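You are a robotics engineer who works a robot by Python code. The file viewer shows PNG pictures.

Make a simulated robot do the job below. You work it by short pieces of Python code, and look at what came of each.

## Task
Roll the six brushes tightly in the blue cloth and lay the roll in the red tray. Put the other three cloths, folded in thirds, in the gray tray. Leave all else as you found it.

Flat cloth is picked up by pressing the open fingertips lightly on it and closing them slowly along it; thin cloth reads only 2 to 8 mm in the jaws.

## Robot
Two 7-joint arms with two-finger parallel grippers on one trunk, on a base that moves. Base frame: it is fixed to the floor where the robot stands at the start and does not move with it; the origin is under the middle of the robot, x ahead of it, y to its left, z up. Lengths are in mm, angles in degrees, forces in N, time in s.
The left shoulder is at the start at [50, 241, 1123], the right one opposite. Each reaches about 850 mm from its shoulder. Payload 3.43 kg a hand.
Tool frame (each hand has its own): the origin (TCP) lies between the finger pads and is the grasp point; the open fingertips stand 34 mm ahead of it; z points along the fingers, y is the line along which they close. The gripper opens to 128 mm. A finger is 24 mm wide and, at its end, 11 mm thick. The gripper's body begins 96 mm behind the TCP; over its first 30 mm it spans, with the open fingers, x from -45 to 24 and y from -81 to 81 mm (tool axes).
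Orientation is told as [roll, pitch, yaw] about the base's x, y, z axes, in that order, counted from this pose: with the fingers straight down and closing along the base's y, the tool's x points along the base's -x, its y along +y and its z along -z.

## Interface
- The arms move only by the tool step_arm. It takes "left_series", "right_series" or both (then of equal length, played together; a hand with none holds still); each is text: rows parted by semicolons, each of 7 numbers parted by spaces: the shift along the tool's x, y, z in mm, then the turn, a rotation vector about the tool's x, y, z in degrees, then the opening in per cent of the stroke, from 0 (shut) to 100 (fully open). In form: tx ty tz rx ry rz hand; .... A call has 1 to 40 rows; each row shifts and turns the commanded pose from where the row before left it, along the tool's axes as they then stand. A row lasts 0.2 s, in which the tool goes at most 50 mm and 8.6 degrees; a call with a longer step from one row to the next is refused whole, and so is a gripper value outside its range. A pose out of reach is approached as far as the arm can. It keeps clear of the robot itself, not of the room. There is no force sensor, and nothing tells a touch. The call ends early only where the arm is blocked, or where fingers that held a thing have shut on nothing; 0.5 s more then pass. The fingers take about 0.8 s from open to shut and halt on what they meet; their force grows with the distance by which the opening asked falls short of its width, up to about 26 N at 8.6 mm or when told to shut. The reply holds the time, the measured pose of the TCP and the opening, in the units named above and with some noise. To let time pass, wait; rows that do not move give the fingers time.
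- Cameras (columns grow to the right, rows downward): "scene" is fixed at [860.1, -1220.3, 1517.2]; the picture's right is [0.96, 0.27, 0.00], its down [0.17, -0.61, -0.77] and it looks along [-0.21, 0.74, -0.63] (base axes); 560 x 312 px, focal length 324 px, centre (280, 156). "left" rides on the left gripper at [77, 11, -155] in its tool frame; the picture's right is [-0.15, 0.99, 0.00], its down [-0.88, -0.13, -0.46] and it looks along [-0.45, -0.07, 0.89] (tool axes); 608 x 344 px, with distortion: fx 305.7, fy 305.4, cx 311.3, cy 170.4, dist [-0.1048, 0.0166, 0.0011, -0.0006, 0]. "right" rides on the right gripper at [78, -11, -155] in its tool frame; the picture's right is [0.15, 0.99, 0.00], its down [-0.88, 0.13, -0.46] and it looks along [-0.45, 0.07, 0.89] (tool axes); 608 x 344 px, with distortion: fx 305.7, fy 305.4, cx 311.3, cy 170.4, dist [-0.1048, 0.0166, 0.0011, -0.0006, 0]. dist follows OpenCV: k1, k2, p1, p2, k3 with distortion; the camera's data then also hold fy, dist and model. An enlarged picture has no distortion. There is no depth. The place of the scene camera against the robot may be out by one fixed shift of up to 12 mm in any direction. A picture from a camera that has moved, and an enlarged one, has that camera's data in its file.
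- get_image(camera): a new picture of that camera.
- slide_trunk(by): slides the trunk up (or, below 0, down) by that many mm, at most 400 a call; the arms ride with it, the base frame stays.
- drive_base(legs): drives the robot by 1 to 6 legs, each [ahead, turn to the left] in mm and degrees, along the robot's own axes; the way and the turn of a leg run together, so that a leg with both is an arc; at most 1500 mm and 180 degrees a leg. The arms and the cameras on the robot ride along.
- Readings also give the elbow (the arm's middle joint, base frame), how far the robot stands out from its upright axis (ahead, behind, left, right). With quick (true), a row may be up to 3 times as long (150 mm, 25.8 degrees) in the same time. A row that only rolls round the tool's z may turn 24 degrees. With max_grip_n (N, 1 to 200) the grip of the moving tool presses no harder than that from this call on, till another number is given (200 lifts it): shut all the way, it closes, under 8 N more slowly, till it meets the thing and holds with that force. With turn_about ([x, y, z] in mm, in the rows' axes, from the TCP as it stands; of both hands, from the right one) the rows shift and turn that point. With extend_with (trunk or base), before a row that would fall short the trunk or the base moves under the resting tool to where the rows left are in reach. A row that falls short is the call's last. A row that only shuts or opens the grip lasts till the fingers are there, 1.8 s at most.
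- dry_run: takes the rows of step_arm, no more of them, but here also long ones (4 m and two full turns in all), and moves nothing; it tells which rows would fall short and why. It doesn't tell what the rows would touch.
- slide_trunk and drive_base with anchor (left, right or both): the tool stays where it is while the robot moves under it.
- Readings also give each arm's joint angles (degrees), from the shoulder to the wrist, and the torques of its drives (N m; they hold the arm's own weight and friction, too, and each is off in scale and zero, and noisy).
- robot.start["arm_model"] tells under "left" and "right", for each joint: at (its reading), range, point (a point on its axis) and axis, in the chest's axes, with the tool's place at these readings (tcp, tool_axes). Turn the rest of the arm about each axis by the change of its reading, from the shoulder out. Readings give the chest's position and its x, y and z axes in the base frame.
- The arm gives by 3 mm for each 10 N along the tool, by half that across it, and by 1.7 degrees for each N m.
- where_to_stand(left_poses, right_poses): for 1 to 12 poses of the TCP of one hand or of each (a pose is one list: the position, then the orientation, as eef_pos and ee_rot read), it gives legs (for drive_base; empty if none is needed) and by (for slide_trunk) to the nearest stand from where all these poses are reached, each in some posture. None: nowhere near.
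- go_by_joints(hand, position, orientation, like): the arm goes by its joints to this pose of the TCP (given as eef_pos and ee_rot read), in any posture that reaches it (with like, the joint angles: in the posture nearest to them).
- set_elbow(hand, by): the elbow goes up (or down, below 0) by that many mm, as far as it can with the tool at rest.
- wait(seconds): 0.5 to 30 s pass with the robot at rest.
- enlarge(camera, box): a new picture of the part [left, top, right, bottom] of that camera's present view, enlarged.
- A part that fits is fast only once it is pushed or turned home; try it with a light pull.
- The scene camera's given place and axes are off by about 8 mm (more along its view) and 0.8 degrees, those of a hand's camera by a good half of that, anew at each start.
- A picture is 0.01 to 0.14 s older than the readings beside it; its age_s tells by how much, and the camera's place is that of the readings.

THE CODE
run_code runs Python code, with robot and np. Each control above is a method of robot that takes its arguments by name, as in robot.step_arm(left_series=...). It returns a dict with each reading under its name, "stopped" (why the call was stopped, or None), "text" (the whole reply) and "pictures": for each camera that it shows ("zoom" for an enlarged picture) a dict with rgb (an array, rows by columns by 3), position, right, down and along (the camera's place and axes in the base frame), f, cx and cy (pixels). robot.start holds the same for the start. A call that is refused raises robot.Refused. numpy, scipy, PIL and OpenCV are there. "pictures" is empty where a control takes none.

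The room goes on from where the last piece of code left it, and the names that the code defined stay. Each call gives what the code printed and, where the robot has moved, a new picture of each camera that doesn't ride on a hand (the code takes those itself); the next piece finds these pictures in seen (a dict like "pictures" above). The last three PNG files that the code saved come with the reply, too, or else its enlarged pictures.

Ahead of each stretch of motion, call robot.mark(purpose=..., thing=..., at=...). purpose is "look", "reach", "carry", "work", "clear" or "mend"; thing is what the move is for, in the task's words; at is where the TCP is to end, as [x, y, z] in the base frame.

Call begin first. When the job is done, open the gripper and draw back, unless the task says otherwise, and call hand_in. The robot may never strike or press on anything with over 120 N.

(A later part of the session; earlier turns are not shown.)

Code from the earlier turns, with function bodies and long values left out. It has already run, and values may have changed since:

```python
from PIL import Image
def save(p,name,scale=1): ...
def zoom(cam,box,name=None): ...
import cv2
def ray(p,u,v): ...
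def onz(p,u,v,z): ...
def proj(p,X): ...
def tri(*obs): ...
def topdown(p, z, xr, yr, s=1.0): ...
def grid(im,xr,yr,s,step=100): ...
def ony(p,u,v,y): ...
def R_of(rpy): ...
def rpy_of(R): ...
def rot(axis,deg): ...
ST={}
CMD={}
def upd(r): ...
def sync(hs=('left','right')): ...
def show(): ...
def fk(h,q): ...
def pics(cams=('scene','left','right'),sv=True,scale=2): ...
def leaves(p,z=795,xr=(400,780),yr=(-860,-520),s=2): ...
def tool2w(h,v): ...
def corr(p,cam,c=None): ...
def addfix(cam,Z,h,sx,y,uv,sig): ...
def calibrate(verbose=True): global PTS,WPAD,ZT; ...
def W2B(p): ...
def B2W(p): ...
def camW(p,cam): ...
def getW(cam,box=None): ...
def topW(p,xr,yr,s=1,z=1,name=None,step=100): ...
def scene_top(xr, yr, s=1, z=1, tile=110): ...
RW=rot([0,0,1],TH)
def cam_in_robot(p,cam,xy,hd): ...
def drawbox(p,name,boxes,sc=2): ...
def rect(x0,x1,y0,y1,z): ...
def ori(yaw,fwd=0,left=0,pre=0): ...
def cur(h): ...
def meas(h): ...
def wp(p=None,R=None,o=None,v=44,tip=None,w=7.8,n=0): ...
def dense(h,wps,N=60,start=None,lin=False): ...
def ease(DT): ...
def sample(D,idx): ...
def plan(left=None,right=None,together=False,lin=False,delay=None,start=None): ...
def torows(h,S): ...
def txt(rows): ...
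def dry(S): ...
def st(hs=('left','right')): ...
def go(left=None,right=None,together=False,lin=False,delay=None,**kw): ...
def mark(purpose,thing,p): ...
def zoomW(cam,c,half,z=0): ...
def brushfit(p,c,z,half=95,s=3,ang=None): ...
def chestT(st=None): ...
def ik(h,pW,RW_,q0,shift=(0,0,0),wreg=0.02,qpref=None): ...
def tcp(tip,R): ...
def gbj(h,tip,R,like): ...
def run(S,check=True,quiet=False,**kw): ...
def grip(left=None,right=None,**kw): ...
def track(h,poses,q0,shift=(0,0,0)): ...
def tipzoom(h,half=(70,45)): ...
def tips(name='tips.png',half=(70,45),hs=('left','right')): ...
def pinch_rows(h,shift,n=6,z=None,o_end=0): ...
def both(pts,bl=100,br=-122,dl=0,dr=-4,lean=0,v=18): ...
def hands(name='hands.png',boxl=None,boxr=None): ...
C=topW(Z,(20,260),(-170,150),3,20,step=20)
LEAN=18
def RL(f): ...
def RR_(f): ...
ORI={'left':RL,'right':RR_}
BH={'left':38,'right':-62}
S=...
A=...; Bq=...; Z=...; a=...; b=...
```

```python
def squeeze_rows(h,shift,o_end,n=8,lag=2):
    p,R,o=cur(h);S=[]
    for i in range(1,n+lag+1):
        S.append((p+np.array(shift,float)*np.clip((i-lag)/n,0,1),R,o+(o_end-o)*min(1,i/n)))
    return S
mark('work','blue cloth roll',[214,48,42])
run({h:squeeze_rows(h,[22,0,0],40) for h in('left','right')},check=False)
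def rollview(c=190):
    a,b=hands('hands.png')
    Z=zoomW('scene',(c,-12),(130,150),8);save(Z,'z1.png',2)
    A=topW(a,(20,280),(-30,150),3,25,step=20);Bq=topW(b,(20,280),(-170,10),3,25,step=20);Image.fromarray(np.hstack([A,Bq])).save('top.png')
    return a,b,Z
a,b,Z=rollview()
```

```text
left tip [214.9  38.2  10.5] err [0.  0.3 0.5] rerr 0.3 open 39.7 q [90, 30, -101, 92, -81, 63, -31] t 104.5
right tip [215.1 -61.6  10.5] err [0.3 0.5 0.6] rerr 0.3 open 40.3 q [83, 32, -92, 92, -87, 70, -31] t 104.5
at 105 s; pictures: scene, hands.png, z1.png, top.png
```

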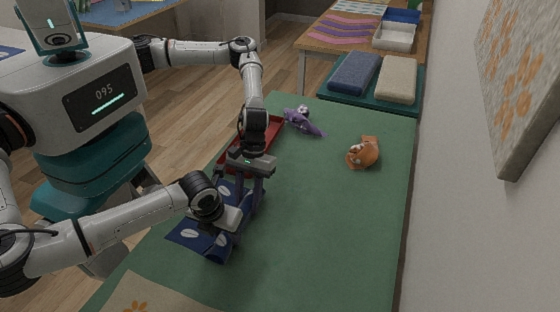

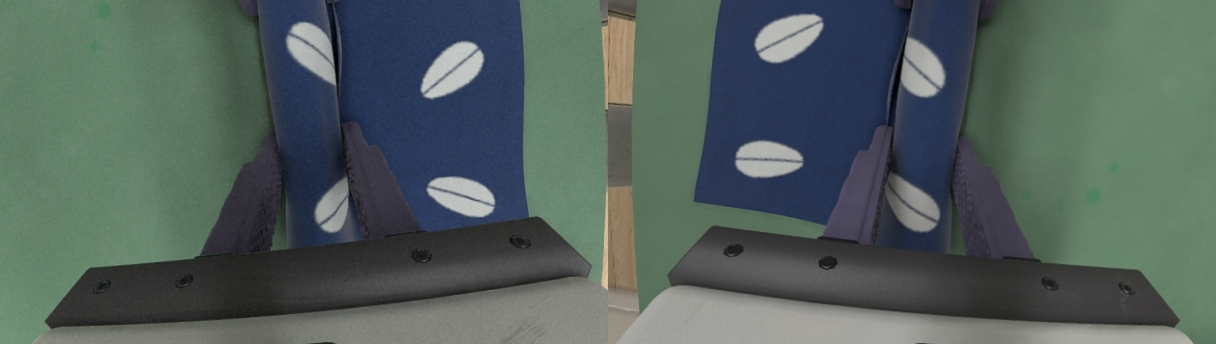

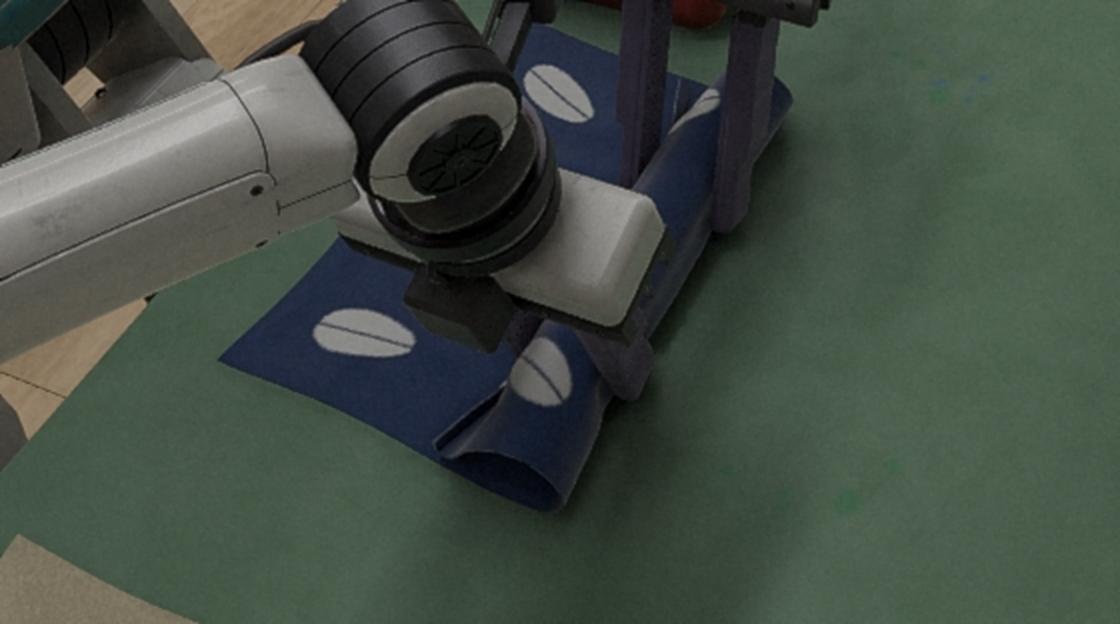

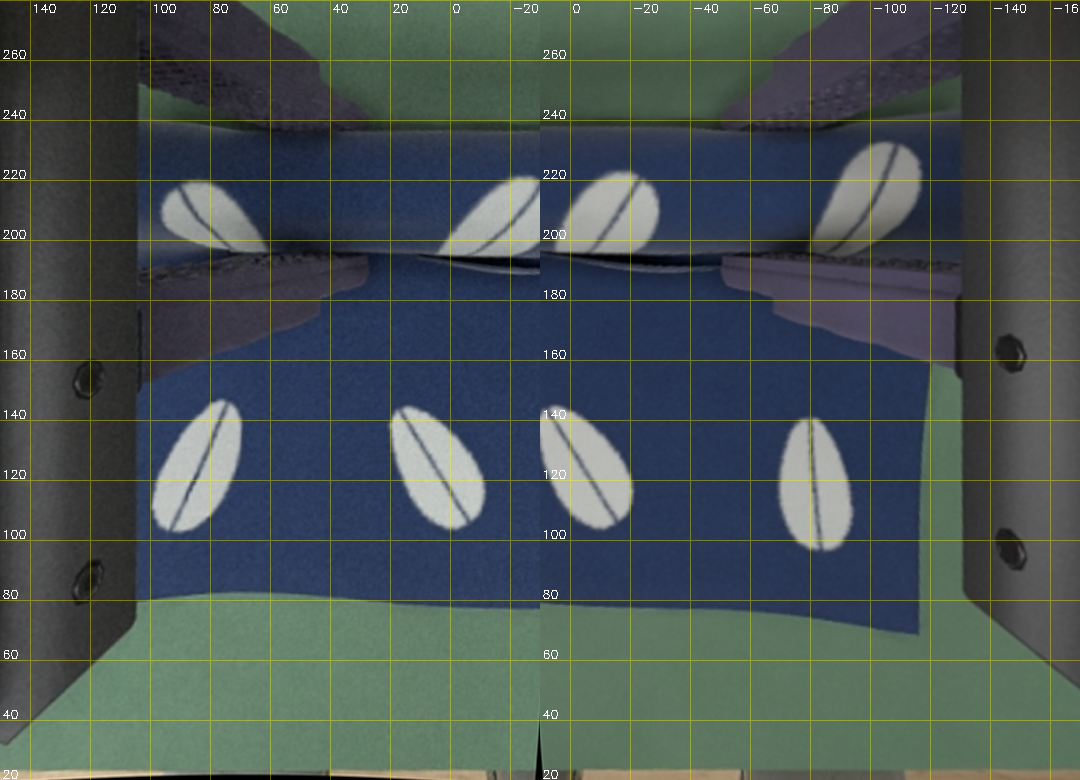

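```python
mark('work','blue cloth roll',[218,48,42])
run({h:squeeze_rows(h,[3,0,0],31,n=2,lag=2) for h in('left','right')},check=False)
a,b,Z=rollview()
```

```text
left tip [218.1  37.9  10.6] err [0.2 0.  0.6] rerr 0.4 open 32.2 q [90, 30, -101, 91, -81, 64, -32] t 106.1
right tip [218.6 -62.1  11.5] err [ 0.6 -0.1  1.6] rerr 0.1 open 32.3 q [83, 32, -91, 92, -86, 70, -32] t 106.1
at 106 s; pictures: scene, hands.png, z1.png, top.png
```

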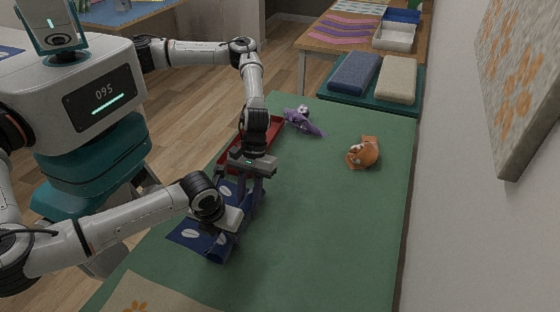

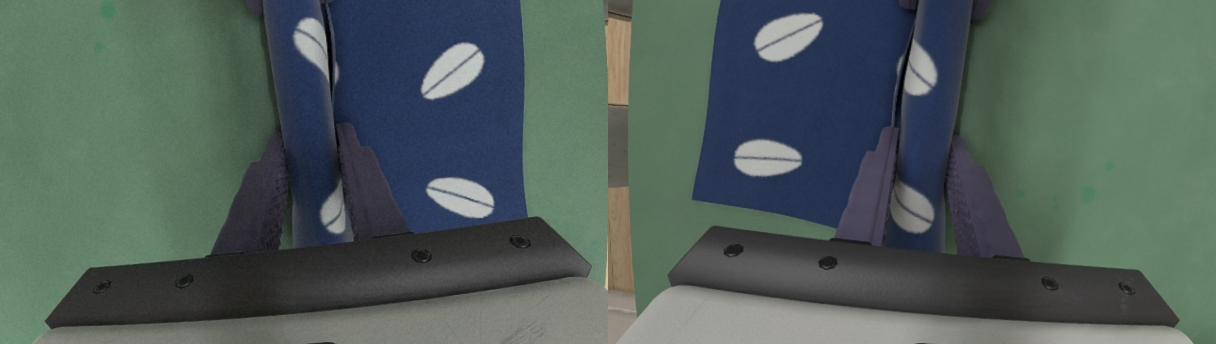

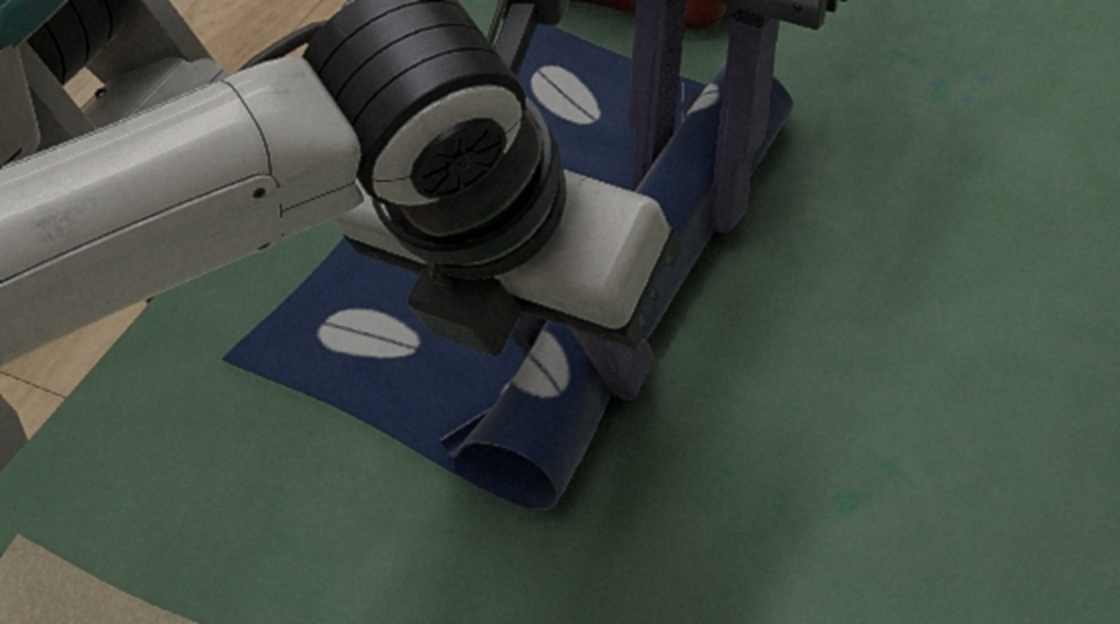

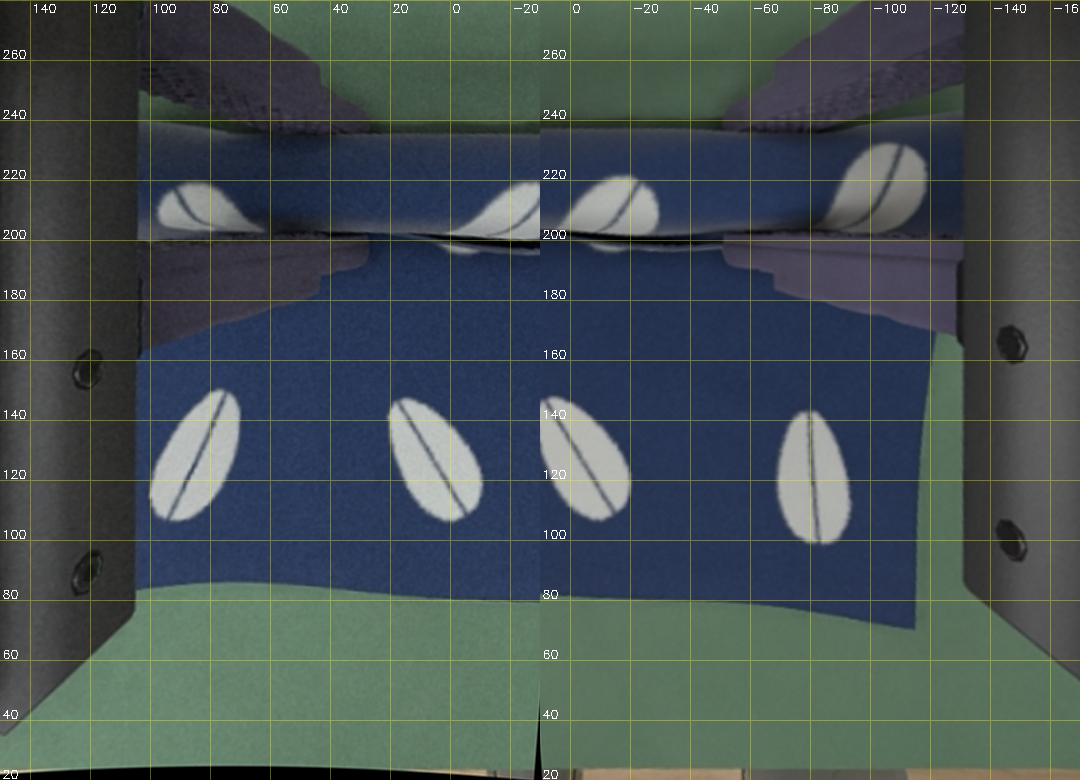

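```python
def rp(h,c,f,d,b,lean,o=None,v=20,w=7.8):
    u=np.array([np.sin(np.radians(f)),0,-np.cos(np.radians(f))])
    R=ori(90,fwd=f,left=-lean) if h=='left' else ori(-90,fwd=f,left=lean)
    return wp(tip=np.array([c[0],b,c[1]])+u*d,R=R,o=o,v=v,w=w)
def zc_for(f,d,w,lean,zmin=6.5): return zmin+(d+12*np.sin(np.radians(lean)))*np.cos(np.radians(f))+(w/2+11)*abs(np.sin(np.radians(f)))
ks=[(15,215,36),(32,212,42),(50,208,45)]
S=plan([rp('left',(a_,z_),f,19,38,18,w=6.5) for f,a_,z_ in ks],[rp('right',(a_,z_),f,19,-62,18,w=6.5) for f,a_,z_ in ks],together=True)
print([zc_for(f,19,32,18) for f,_,_ in ks],len(S['left']))
mark('work','blue cloth roll',[198,48,54])
if run(S): a,b,Z=rollview()
```

```text
[np.float64(35.422554864808184), np.float64(40.06546924638449), np.float64(41.77975209025815)] 9
left tip [222.8  38.   33.1] err [ 1.  -0.   1.1] rerr 1.8 open 30.9 q [86, 37, -114, 129, -163, 65, 19] t 108.3
right tip [223.  -61.6  32.3] err [1.1 0.5 0.3] rerr 1.9 open 31.7 q [79, 41, -106, 129, -164, 66, 11] t 108.3
at 108 s; pictures: scene, hands.png, z1.png, top.png
```

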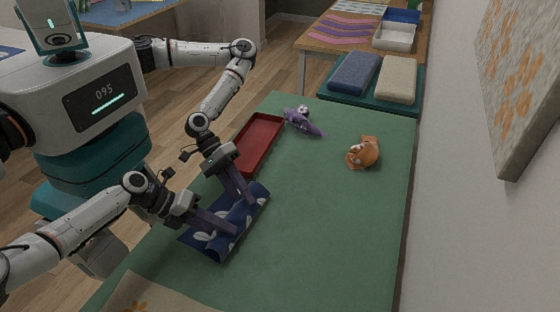

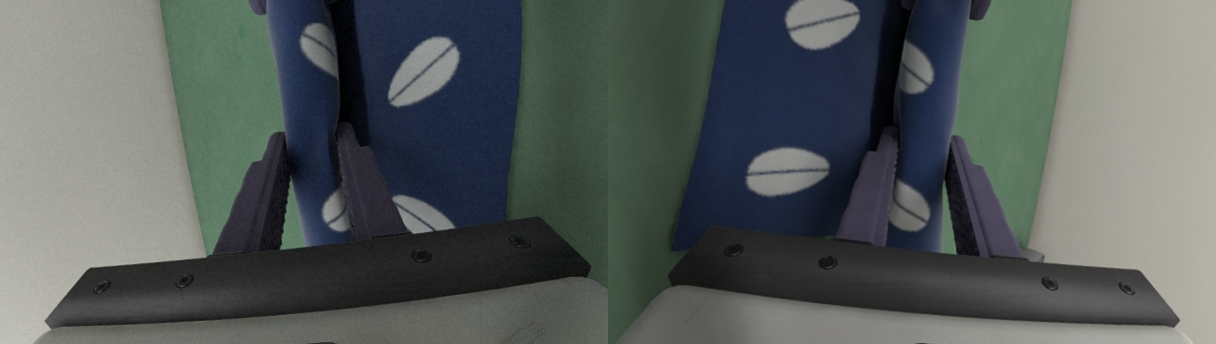

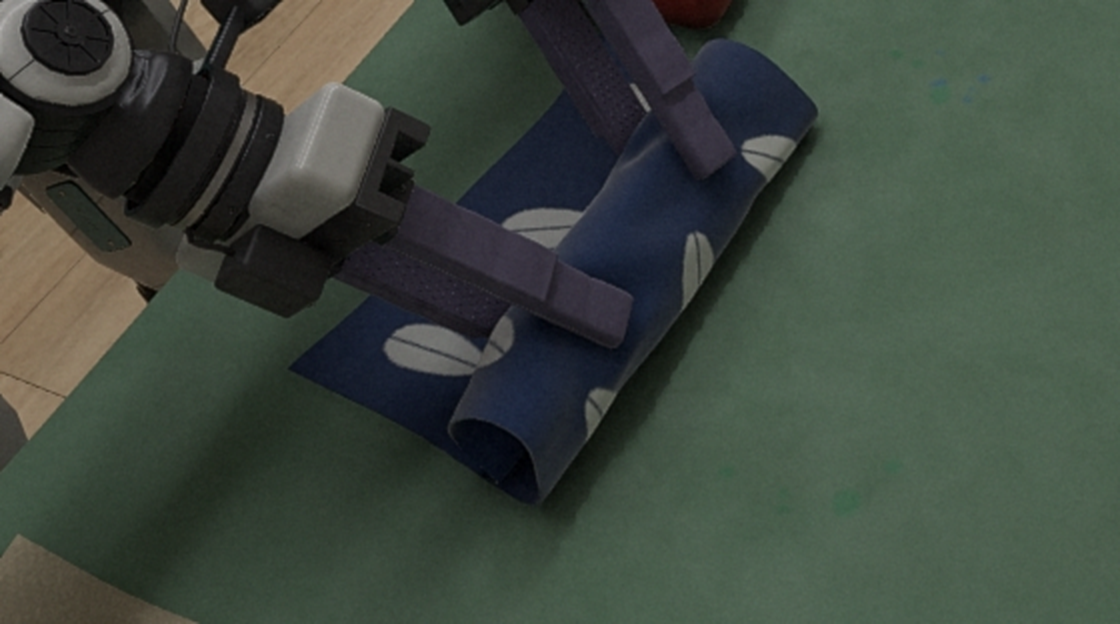

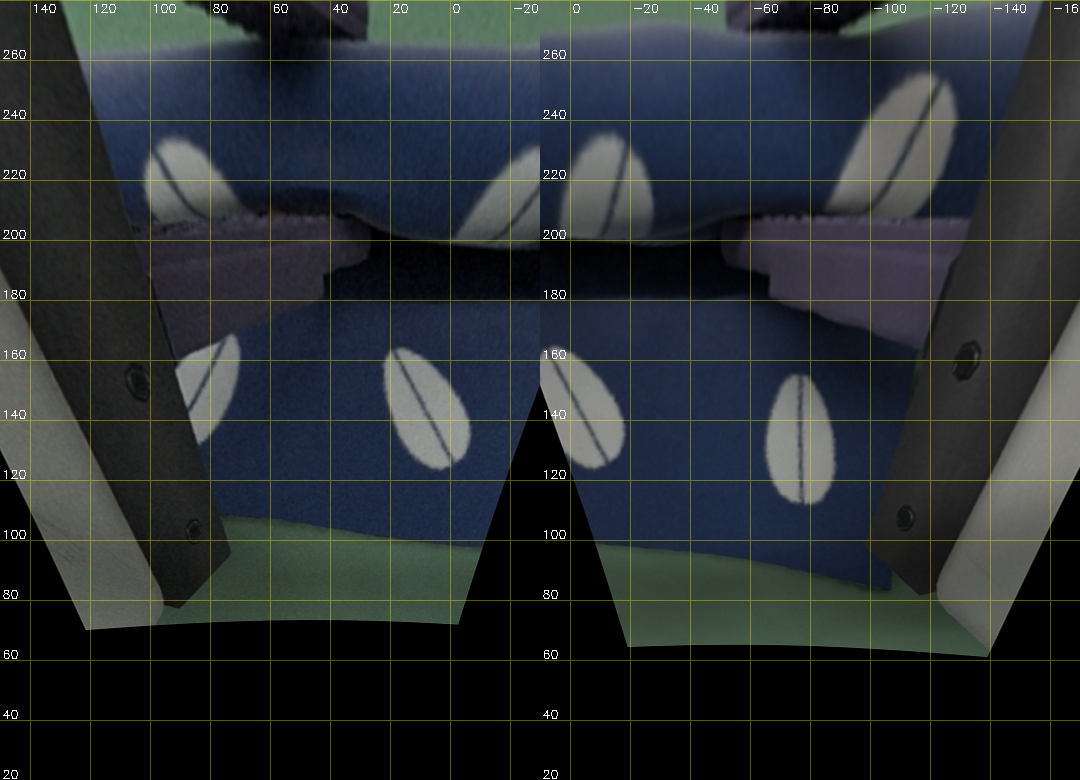

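```python
Zc=zoomW('scene',(210,-110),(55,55),25);save(Zc,'z1.png',2)
a,b=hands('z2.png',[250,0,430,140],[200,0,380,140])
def enh(im,g=2.2): return (255*np.clip(np.asarray(im)/255*g,0,1)**0.7).astype(np.uint8)
Image.fromarray(enh(Zc['rgb'])).resize((1120,624),Image.LANCZOS).save('z1.png')
Image.fromarray(enh(np.hstack([a['rgb'],b['rgb']]))).save('z2.png')
```

```text
at 108 s; pictures: z1.png, z2.png
```

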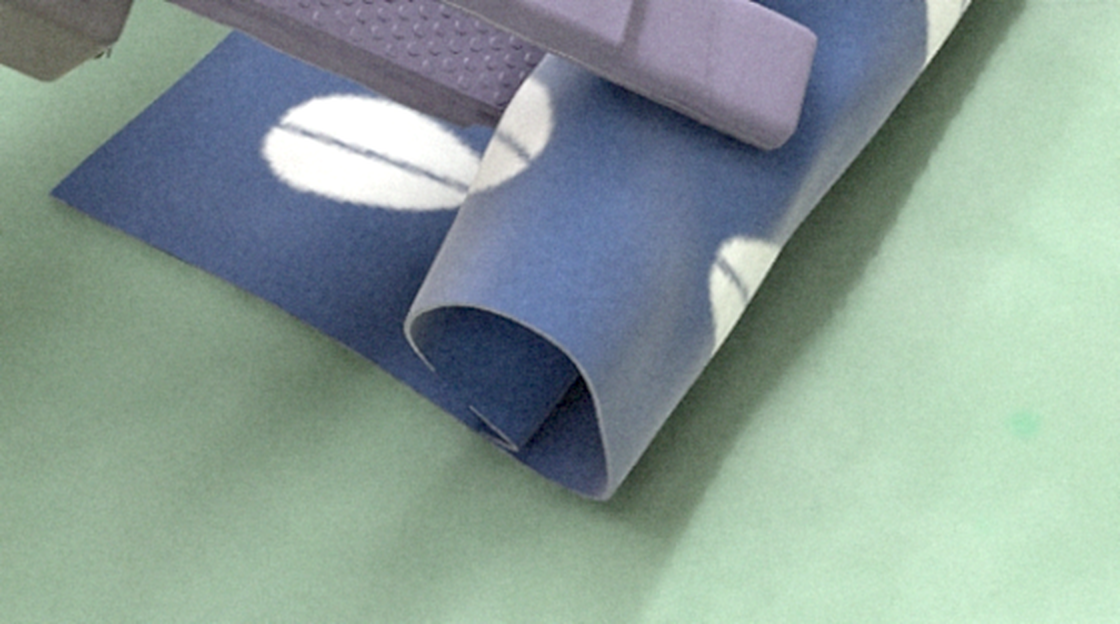

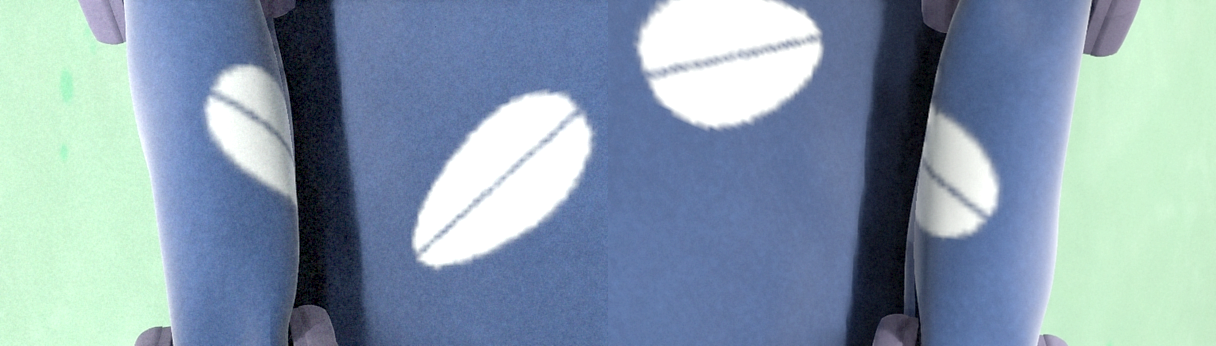

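```python
def sideview(p,b,ar,zr,s=6,name=None,g=2.2):
    As=np.arange(ar[0],ar[1],1/s);Zs=np.arange(zr[1],zr[0],-1/s);A,Zz=np.meshgrid(As,Zs)
    uv=proj(p,np.stack([A.ravel(),np.full(A.size,b),Zz.ravel()],1)).astype(np.float32)
    im=enh(cv2.remap(np.asarray(p['rgb']).astype(np.uint8),uv[:,0].reshape(A.shape),uv[:,1].reshape(A.shape),cv2.INTER_CUBIC),g)
    for a_ in range(int(np.ceil(ar[0]/10))*10,int(ar[1]),10):
        u=int((a_-ar[0])*s);cv2.line(im,(u,0),(u,im.shape[0]),(200,200,0),1);cv2.putText(im,str(a_),(u+1,10),0,0.35,(255,0,0),1)
    for z_ in range(int(np.ceil(zr[0]/10))*10,int(zr[1]),10):
        v=int((zr[1]-z_)*s);cv2.line(im,(0,v),(im.shape[1],v),(200,200,0),1);cv2.putText(im,str(z_),(1,v-1),0,0.35,(255,0,0),1)
    if name: Image.fromarray(im).save(name)
    return im
_=sideview(Zc,-139,(150,280),(-10,80),7,'z1.png')
_=topW(Z,(60,300),(-170,150),3,3,'top.png',20)
```

```text
at 108 s; pictures: z1.png, top.png
```

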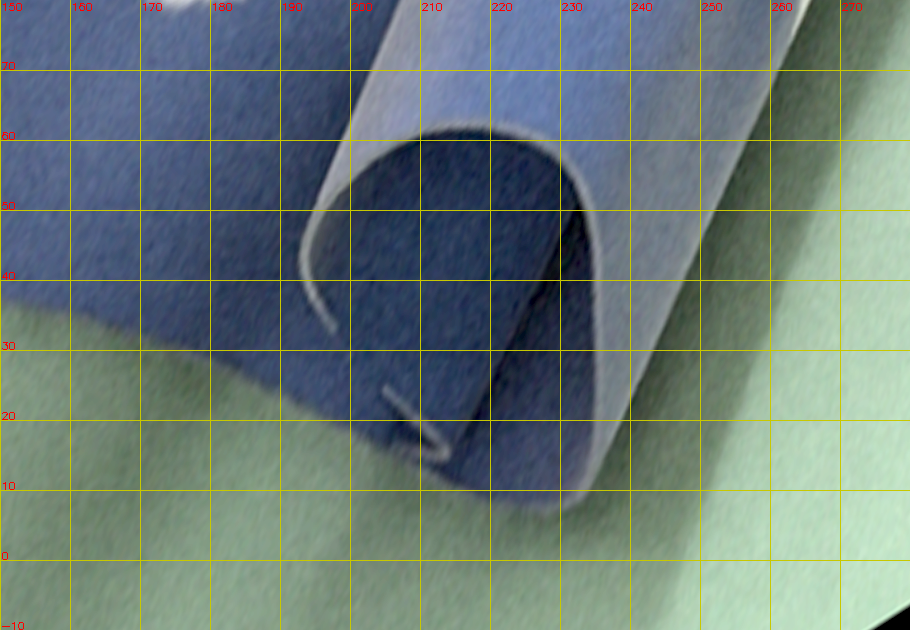

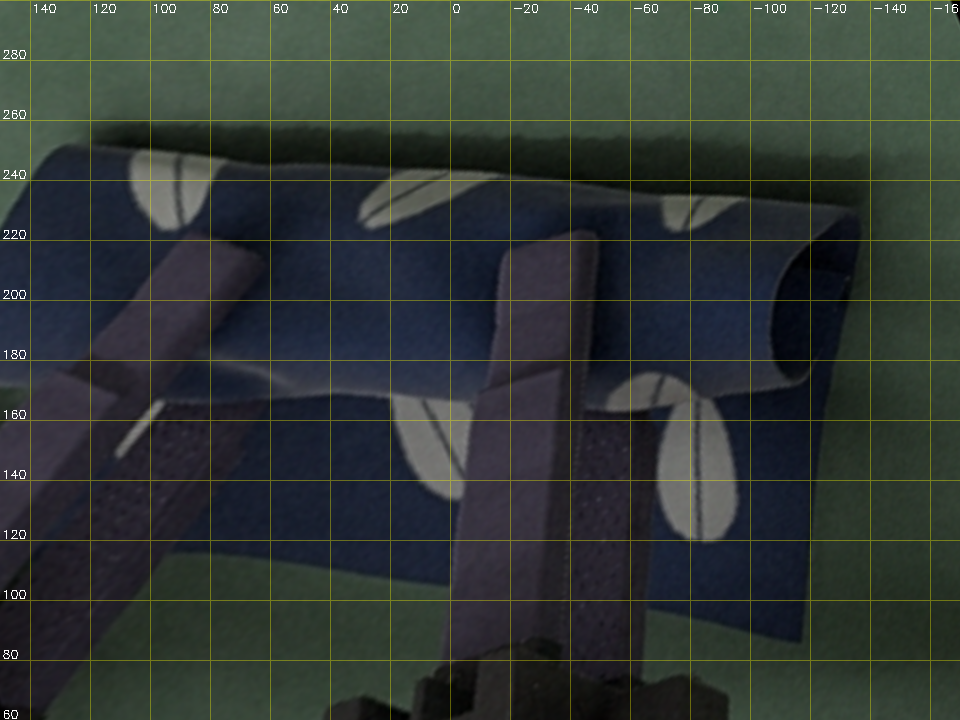

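```python
def npose(h,N,f,o,b,lean,v=20,w=7.8,ocmd=None):
    c=np.array([N[0]+o/2*np.cos(np.radians(f)),b,N[1]+o/2*np.sin(np.radians(f))])
    R=ori(90,fwd=f,left=-lean) if h=='left' else ori(-90,fwd=f,left=lean)
    return wp(tip=c,R=R,o=o if ocmd is None else ocmd,v=v,w=w)
ks=[((214,17),32,46,60),((217,13),15,66,74),((219,10.3),0,74,74)]
S=plan(*[[npose(h,N,f,o,BH[h],18,w=6,ocmd=oc) for N,f,o,oc in ks] for h in('left','right')],together=True)
mark('mend','blue cloth roll',[256,48,42])
if run(S):
    a,b=hands('hands.png')
    Z=zoomW('scene',(220,-12),(130,150),8);save(Z,'z1.png',2)
    A=topW(a,(60,320),(-30,150),3,20,step=20);Bq=topW(b,(60,320),(-170,10),3,20,step=20);Image.fromarray(np.hstack([A,Bq])).save('top.png')
```

```text
left tip [255.6  37.8   9.1] err [ 0.6 -0.3 -1.2] rerr 1.8 open 73.8 q [92, 24, -104, 78, -72, 64, -41] t 110.7
right tip [255.5 -61.3   9.5] err [ 0.6  0.8 -0.8] rerr 1.8 open 74.1 q [87, 26, -96, 79, -78, 69, -41] t 110.7
at 111 s; pictures: scene, hands.png, z1.png, top.png
```

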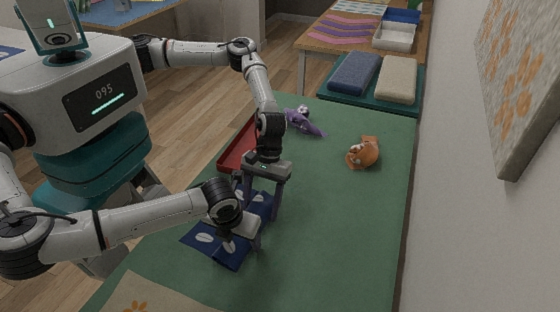

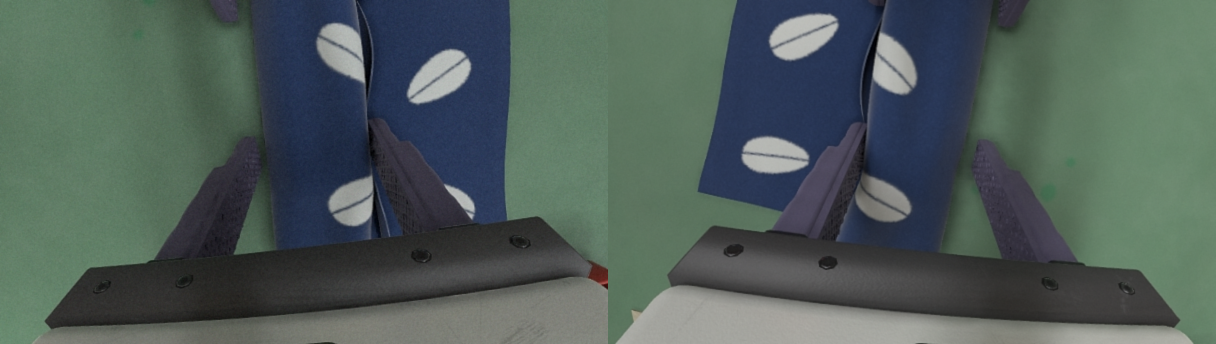

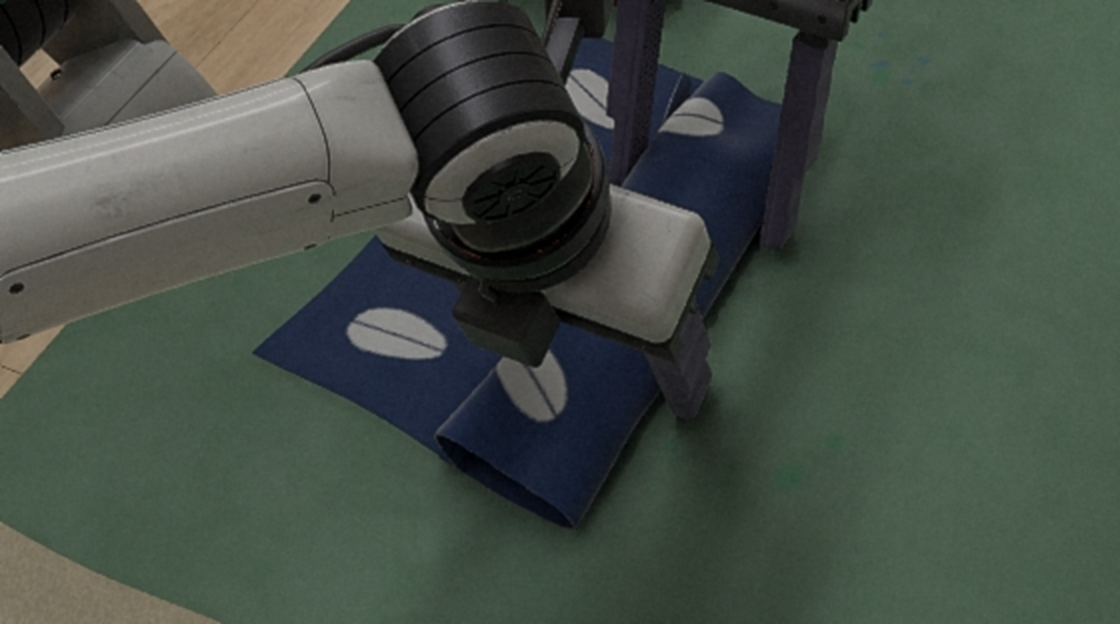

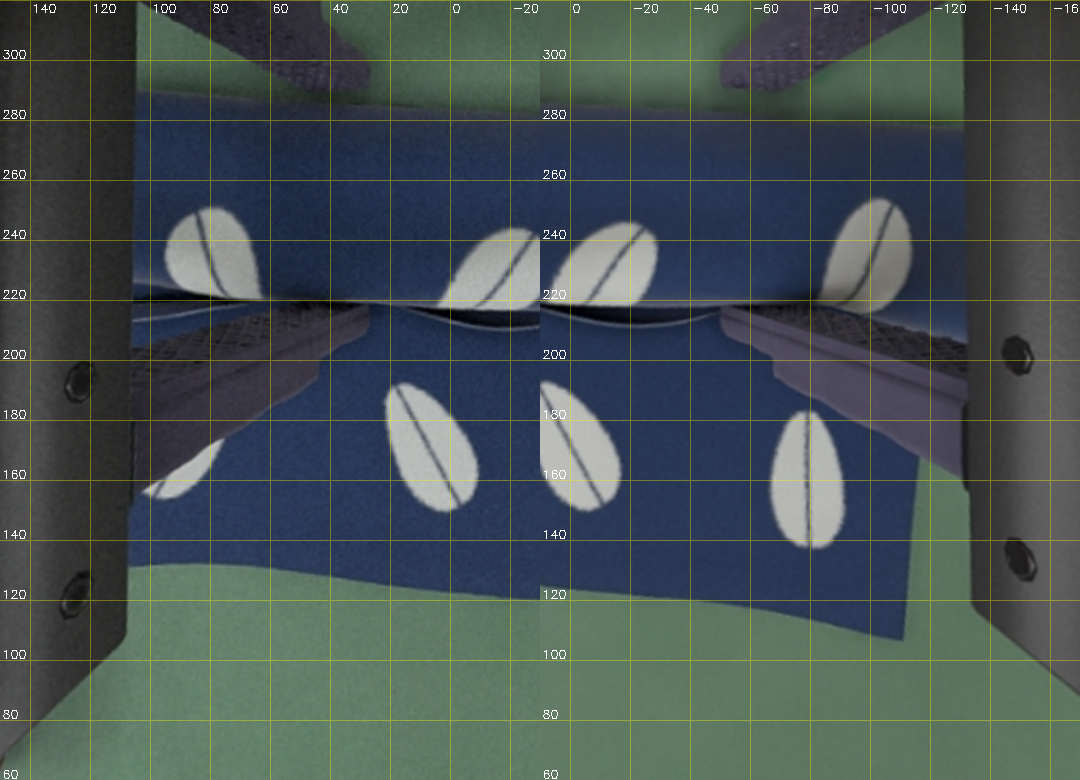

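```python
sync()
def sq(h,far0,far1,o1,z,n=7,lag=2):
    p,R,o=cur(h);t0=p+R[:,2]*34;S=[];R1=ORI[h](0)
    t1=np.array([far1-o1/2,BH[h],z])
    for i in range(1,n+lag+1):
        s=np.clip((i-lag+0.5)/n,0,1);t=t0+(t1-t0)*s;t[2]=z
        S.append((t-R1[:,2]*34,R1,o+(o1-o)*min(1,i/n)))
    return S
mark('mend','blue cloth roll',[269,48,42])
run({'left':sq('left',292,287,33,10),'right':sq('right',292,284,33,10)},check=False)
def rollview(c=220,ar=(60,320)):
    a,b=hands('hands.png')
    Z=zoomW('scene',(c,-12),(130,150),8);save(Z,'z1.png',2)
    A=topW(a,ar,(-30,150),3,2,step=20);Bq=topW(b,ar,(-170,10),3,2,step=20);Image.fromarray(np.hstack([A,Bq])).save('top.png')
    return a,b,Z
a,b,Z=rollview()
```

```text
left tip [270.1  38.   11.1] err [-0.5  0.   1.1] rerr 0.2 open 42.2 q [92, 24, -104, 77, -74, 63, -42] t 113.3
right tip [268.8 -62.3  11.6] err [ 1.1 -0.3  1.6] rerr 0.6 open 41.9 q [87, 26, -96, 78, -80, 68, -41] t 113.3
at 114 s; pictures: scene, hands.png, z1.png, top.png
```

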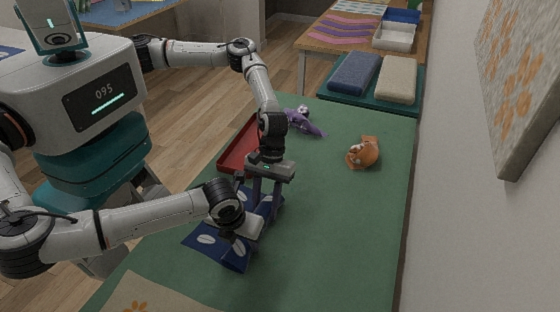

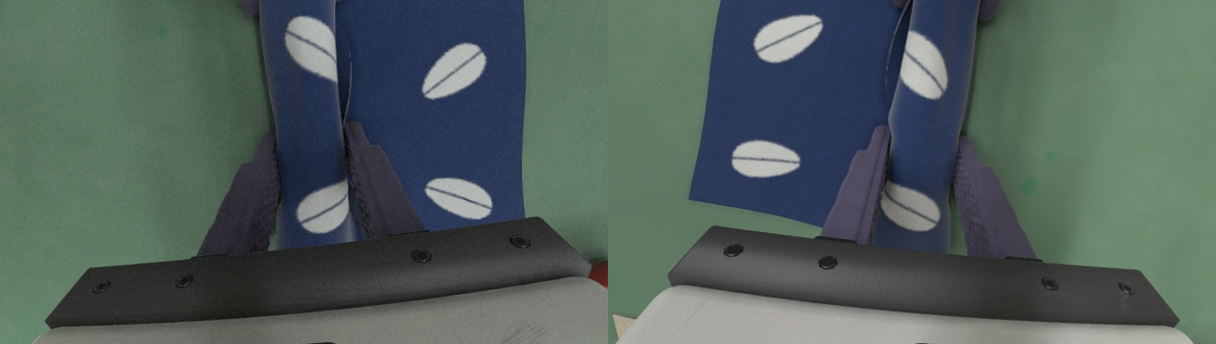

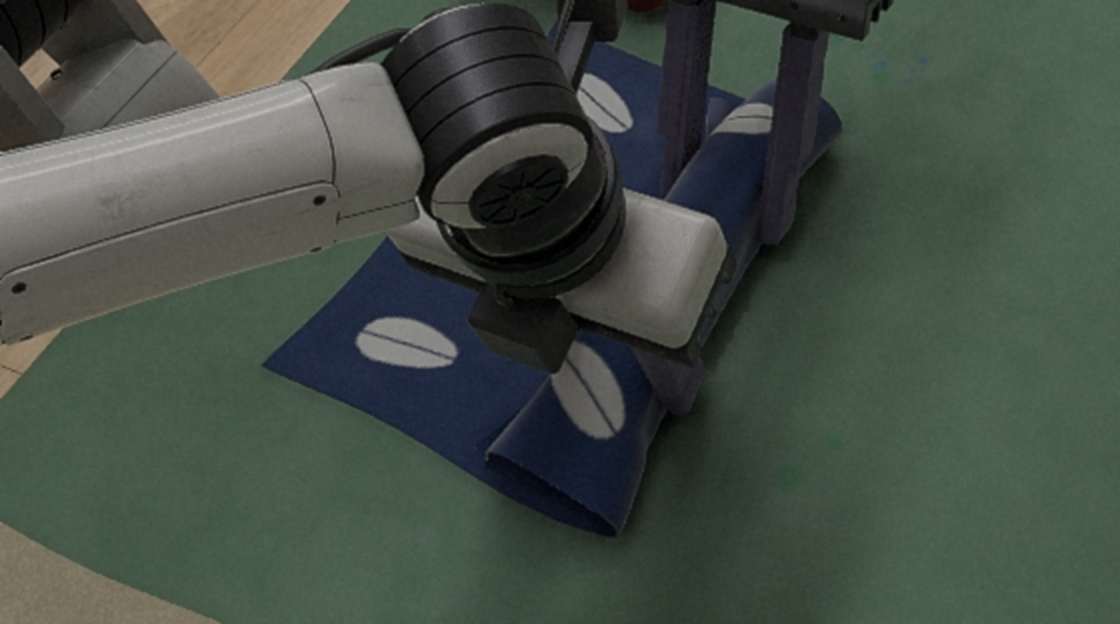

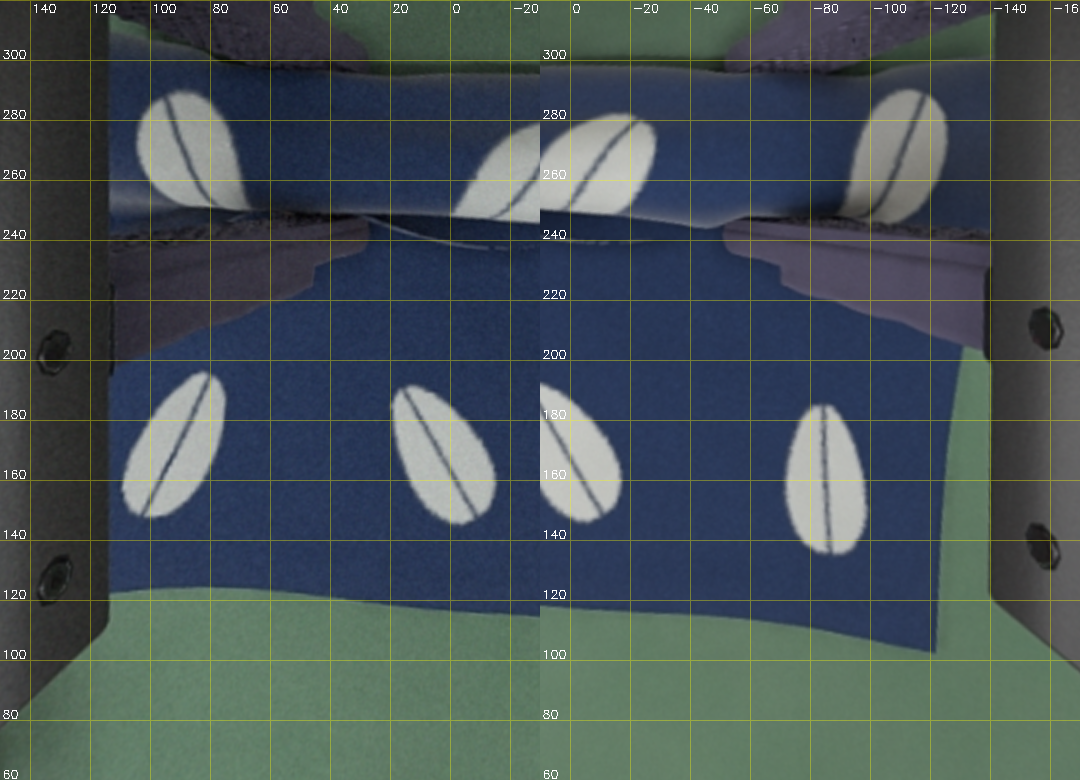

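```python
def ppose(h,piv,f,o,b,lean=18,v=20,w=6,ocmd=None,n=0):
    e=12*np.sin(np.radians(lean));c,s=np.cos(np.radians(f)),np.sin(np.radians(f));r=11+o/2
    R=ori(90,fwd=f,left=-lean) if h=='left' else ori(-90,fwd=f,left=lean)
    return wp(tip=[piv[0]+r*c-e*s,b,piv[1]+r*s+e*c],R=R,o=ocmd,v=v,w=w,n=n)
for fm in(52,55,58,62):
    ks=[(12,4),(28,2),(fm,2)]
    S=plan(*[[ppose(h,(237.5,z),f,42,BH[h]) for f,z in ks] for h in('left','right')],together=True)
    print(fm,dry(S))
for dz in(0,-60,-120):
    ps=[(ppose('left',(237.5,2),f,42,38)['tip'],RL(f)) for f in(0,30,45,55,60)]
    print(dz,track('left',ps,ST['left_joint angles'],(0,0,dz))[2:])
```

```text
52 every row is in reach
55 left hand would fall short: row 10 (row 10: joint 5 at its end (1 is at the shoulder); short by 3.0 mm and 3.0 degrees; another posture of the arm reaches the last pose; with extend_with the robot looks for a place from which the rows are in reach)
right hand would fall short: row 10 (row 10: joint 5 at its end (1 is at the shoulder); short by 3.0 mm and 3.0 degrees; another posture of the arm reaches the last pose; with extend_with the robot looks for a place from which the rows are in reach)
58 left hand would fall short: row 10 (row 10: joint 5 at its end (1 is at the shoulder); short by 5.0 mm and 6.0 degrees; another posture of the arm reaches the last pose; with extend_with the robot looks for a place from which the rows are in reach)
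right hand would fall short: row 10 (row 10: joint 5 at its end (1 is at the shoulder); short by 5.0 mm and 6.0 degrees; another posture of the arm reaches the last pose; with extend_with the robot looks for a place from which the rows are in reach)
62 left hand would fall short: row 10, 11 (row 10: joint 5 at its end (1 is at the shoulder); short by 4.0 mm and 4.0 degrees; another posture of the arm reaches the last pose; with extend_with the robot looks for a place from which the rows are in reach)
right hand would fall short: row 10, 11 (row 10: joint 5 at its end (1 is at the shoulder); short by 4.0 mm and 4.0 degrees; another posture of the arm reaches the last pose; with extend_with the robot looks for a place from which the rows are in reach)
0 [([72, 39, -95, 121, -156, 63, 0], 0.0, [23.0, 415.0, 250.0]), ([97, 28, -126, 123, -164, 62, 30], 14.9, [62.0, 367.0, 352.0]), ([113, 3, -147, 124, -164, 68, 63], 22.7, [74.0, 239.0, 435.0])]
-60 [([82, 40, -94, 124, -145, 66, -1], 0.0, [31.0, 418.0, 233.0]), ([77, 40, -97, 129, -164, 69, 5], 0.0, [25.0, 420.0, 210.0]), ([111, 24, -133, 130, -164, 66, 40], 11.4, [58.0, 345.0, 360.0])]
-120 [([91, 40, -91, 126, -134, 68, -3], 0.0, [32.0, 419.0, 214.0]), ([86, 41, -93, 132, -152, 72, 3], 0.0, [30.0, 421.0, 192.0]), ([84, 41, -95, 134, -161, 74, 5], 0.0, [29.0, 421.0, 181.0])]
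at 117 s; pictures: scene
```

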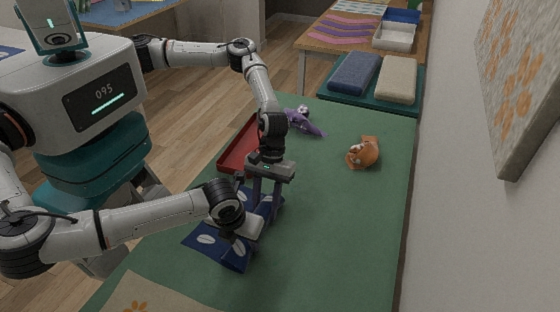

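```python
ks=[(12,4.5),(28,2),(51,2)]
S=plan(*[[ppose(h,(pv,z),f,42,BH[h],w=5.5) for f,z in ks] for h,pv in(('left',238),('right',236))],together=True)
mark('work','blue cloth roll',[230,48,50])
if run(S):
    a,b,Z=rollview()
    Zc=zoomW('scene',(245,-110),(55,55),25);_=sideview(Zc,-139,(190,320),(-10,80),7,'top.png')
```

```text
left tip [255.8  38.   30. ] err [ 1.  -0.1  1.4] rerr 1.5 open 41.6 q [82, 37, -109, 123, -164, 62, 13] t 120.2
right tip [254.2 -62.7  30.5] err [ 1.5 -0.6  1.9] rerr 1.4 open 41.8 q [76, 41, -102, 124, -164, 62, 7] t 120.2
at 120 s; pictures: scene, hands.png, z1.png, top.png
```

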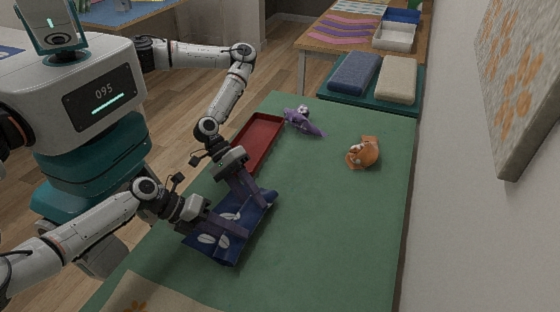

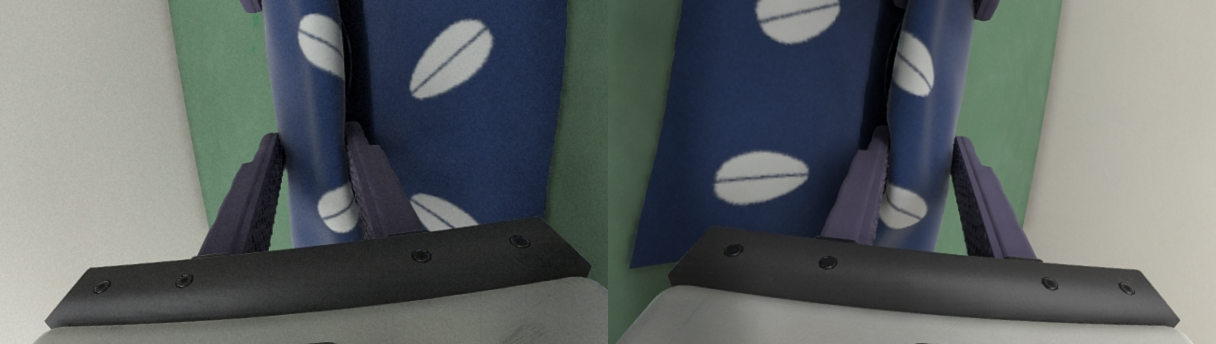

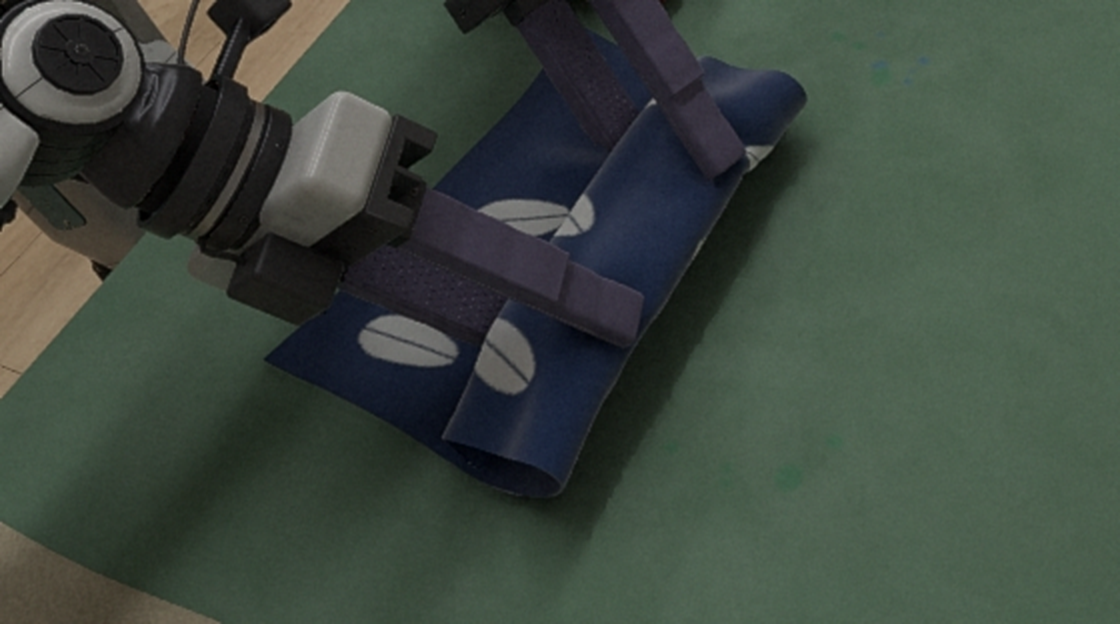

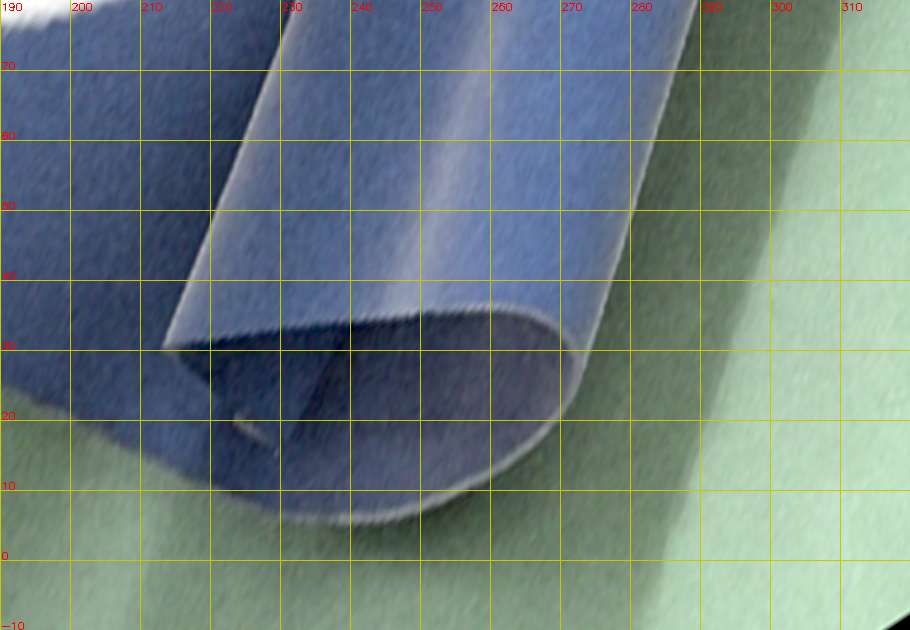

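```python
def resync(h):
    p,R,o=meas(h);c=cur(h);CMD[h][1]=RW@R
for h in('left','right'): resync(h)
C=(249.4,35.4)
for f2,ln in((-28,22),(-28,27),(-25,24)):
    p,R,o=cur('right');t=p+R[:,2]*34
    S=plan(right=[wp(tip=t+[2.6,0,4],o=50,n=2),rp('right',(252,39),49,-20,-60,18,o=54,v=14),rp('right',C,10,-24,-40,20,v=25),rp('right',C,f2,-8,-14,ln,o=52,v=25),rp('right',C,f2,13,-14,ln,o=48,v=10)])
    print(f2,ln,len(S['right']),dry(S))
```

```text
-28 22 17 every row is in reach
-28 27 18 every row is in reach
-25 24 17 every row is in reach
at 120 s; pictures: scene
```

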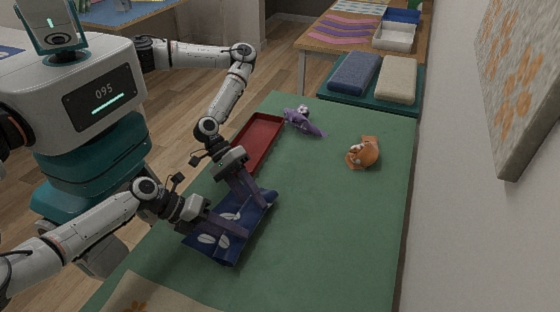

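```python
mark('reach','blue cloth roll',[258,-27,52])
grip(right=46,quiet=True)
S=plan(right=[rp('right',(252,39.5),49,-20,-60,18,o=54,v=12),rp('right',C,10,-24,-40,20,v=25),rp('right',C,-28,-8,-14,22,o=52,v=25),rp('right',C,-28,13,-14,22,o=48,v=10)])
if run(S):
    st(['left']);a,b,Z=rollview()
    Zc=zoomW('scene',(245,-110),(55,55),25);_=sideview(Zc,-139,(190,320),(-10,80),7,'top.png')
```

```text
STOP stopped in row 1 (left hand): the held thing left the tool; the commanded pose is now the measured one {'stopped in row 1 (left hand)': 'the held thing left the tool; the commanded pose is now the measured one'}
left tip [256.7  38.5  29.9] err [2.  0.3 1.4] rerr 0.2 open 33.0 q [82, 37, -109, 123, -163, 62, 13] t 121.5
right tip [254.  -62.8  32.4] err [0. 0. 0.] rerr 0.0 open 45.4 q [75, 41, -102, 124, -164, 62, 7] t 121.5
right tip [243.8 -12.3  30. ] err [0.6 1.6 6. ] rerr 0.4 open 46.7 q [81, 1, -87, 28, -64, 97, -57] t 125.0
left tip [255.4  38.9  30.3] err [0.6 0.6 1.8] rerr 0.2 open 33.3 q [82, 37, -109, 123, -164, 62, 13] t 125.0
at 125 s; pictures: scene, hands.png, z1.png, top.png
```

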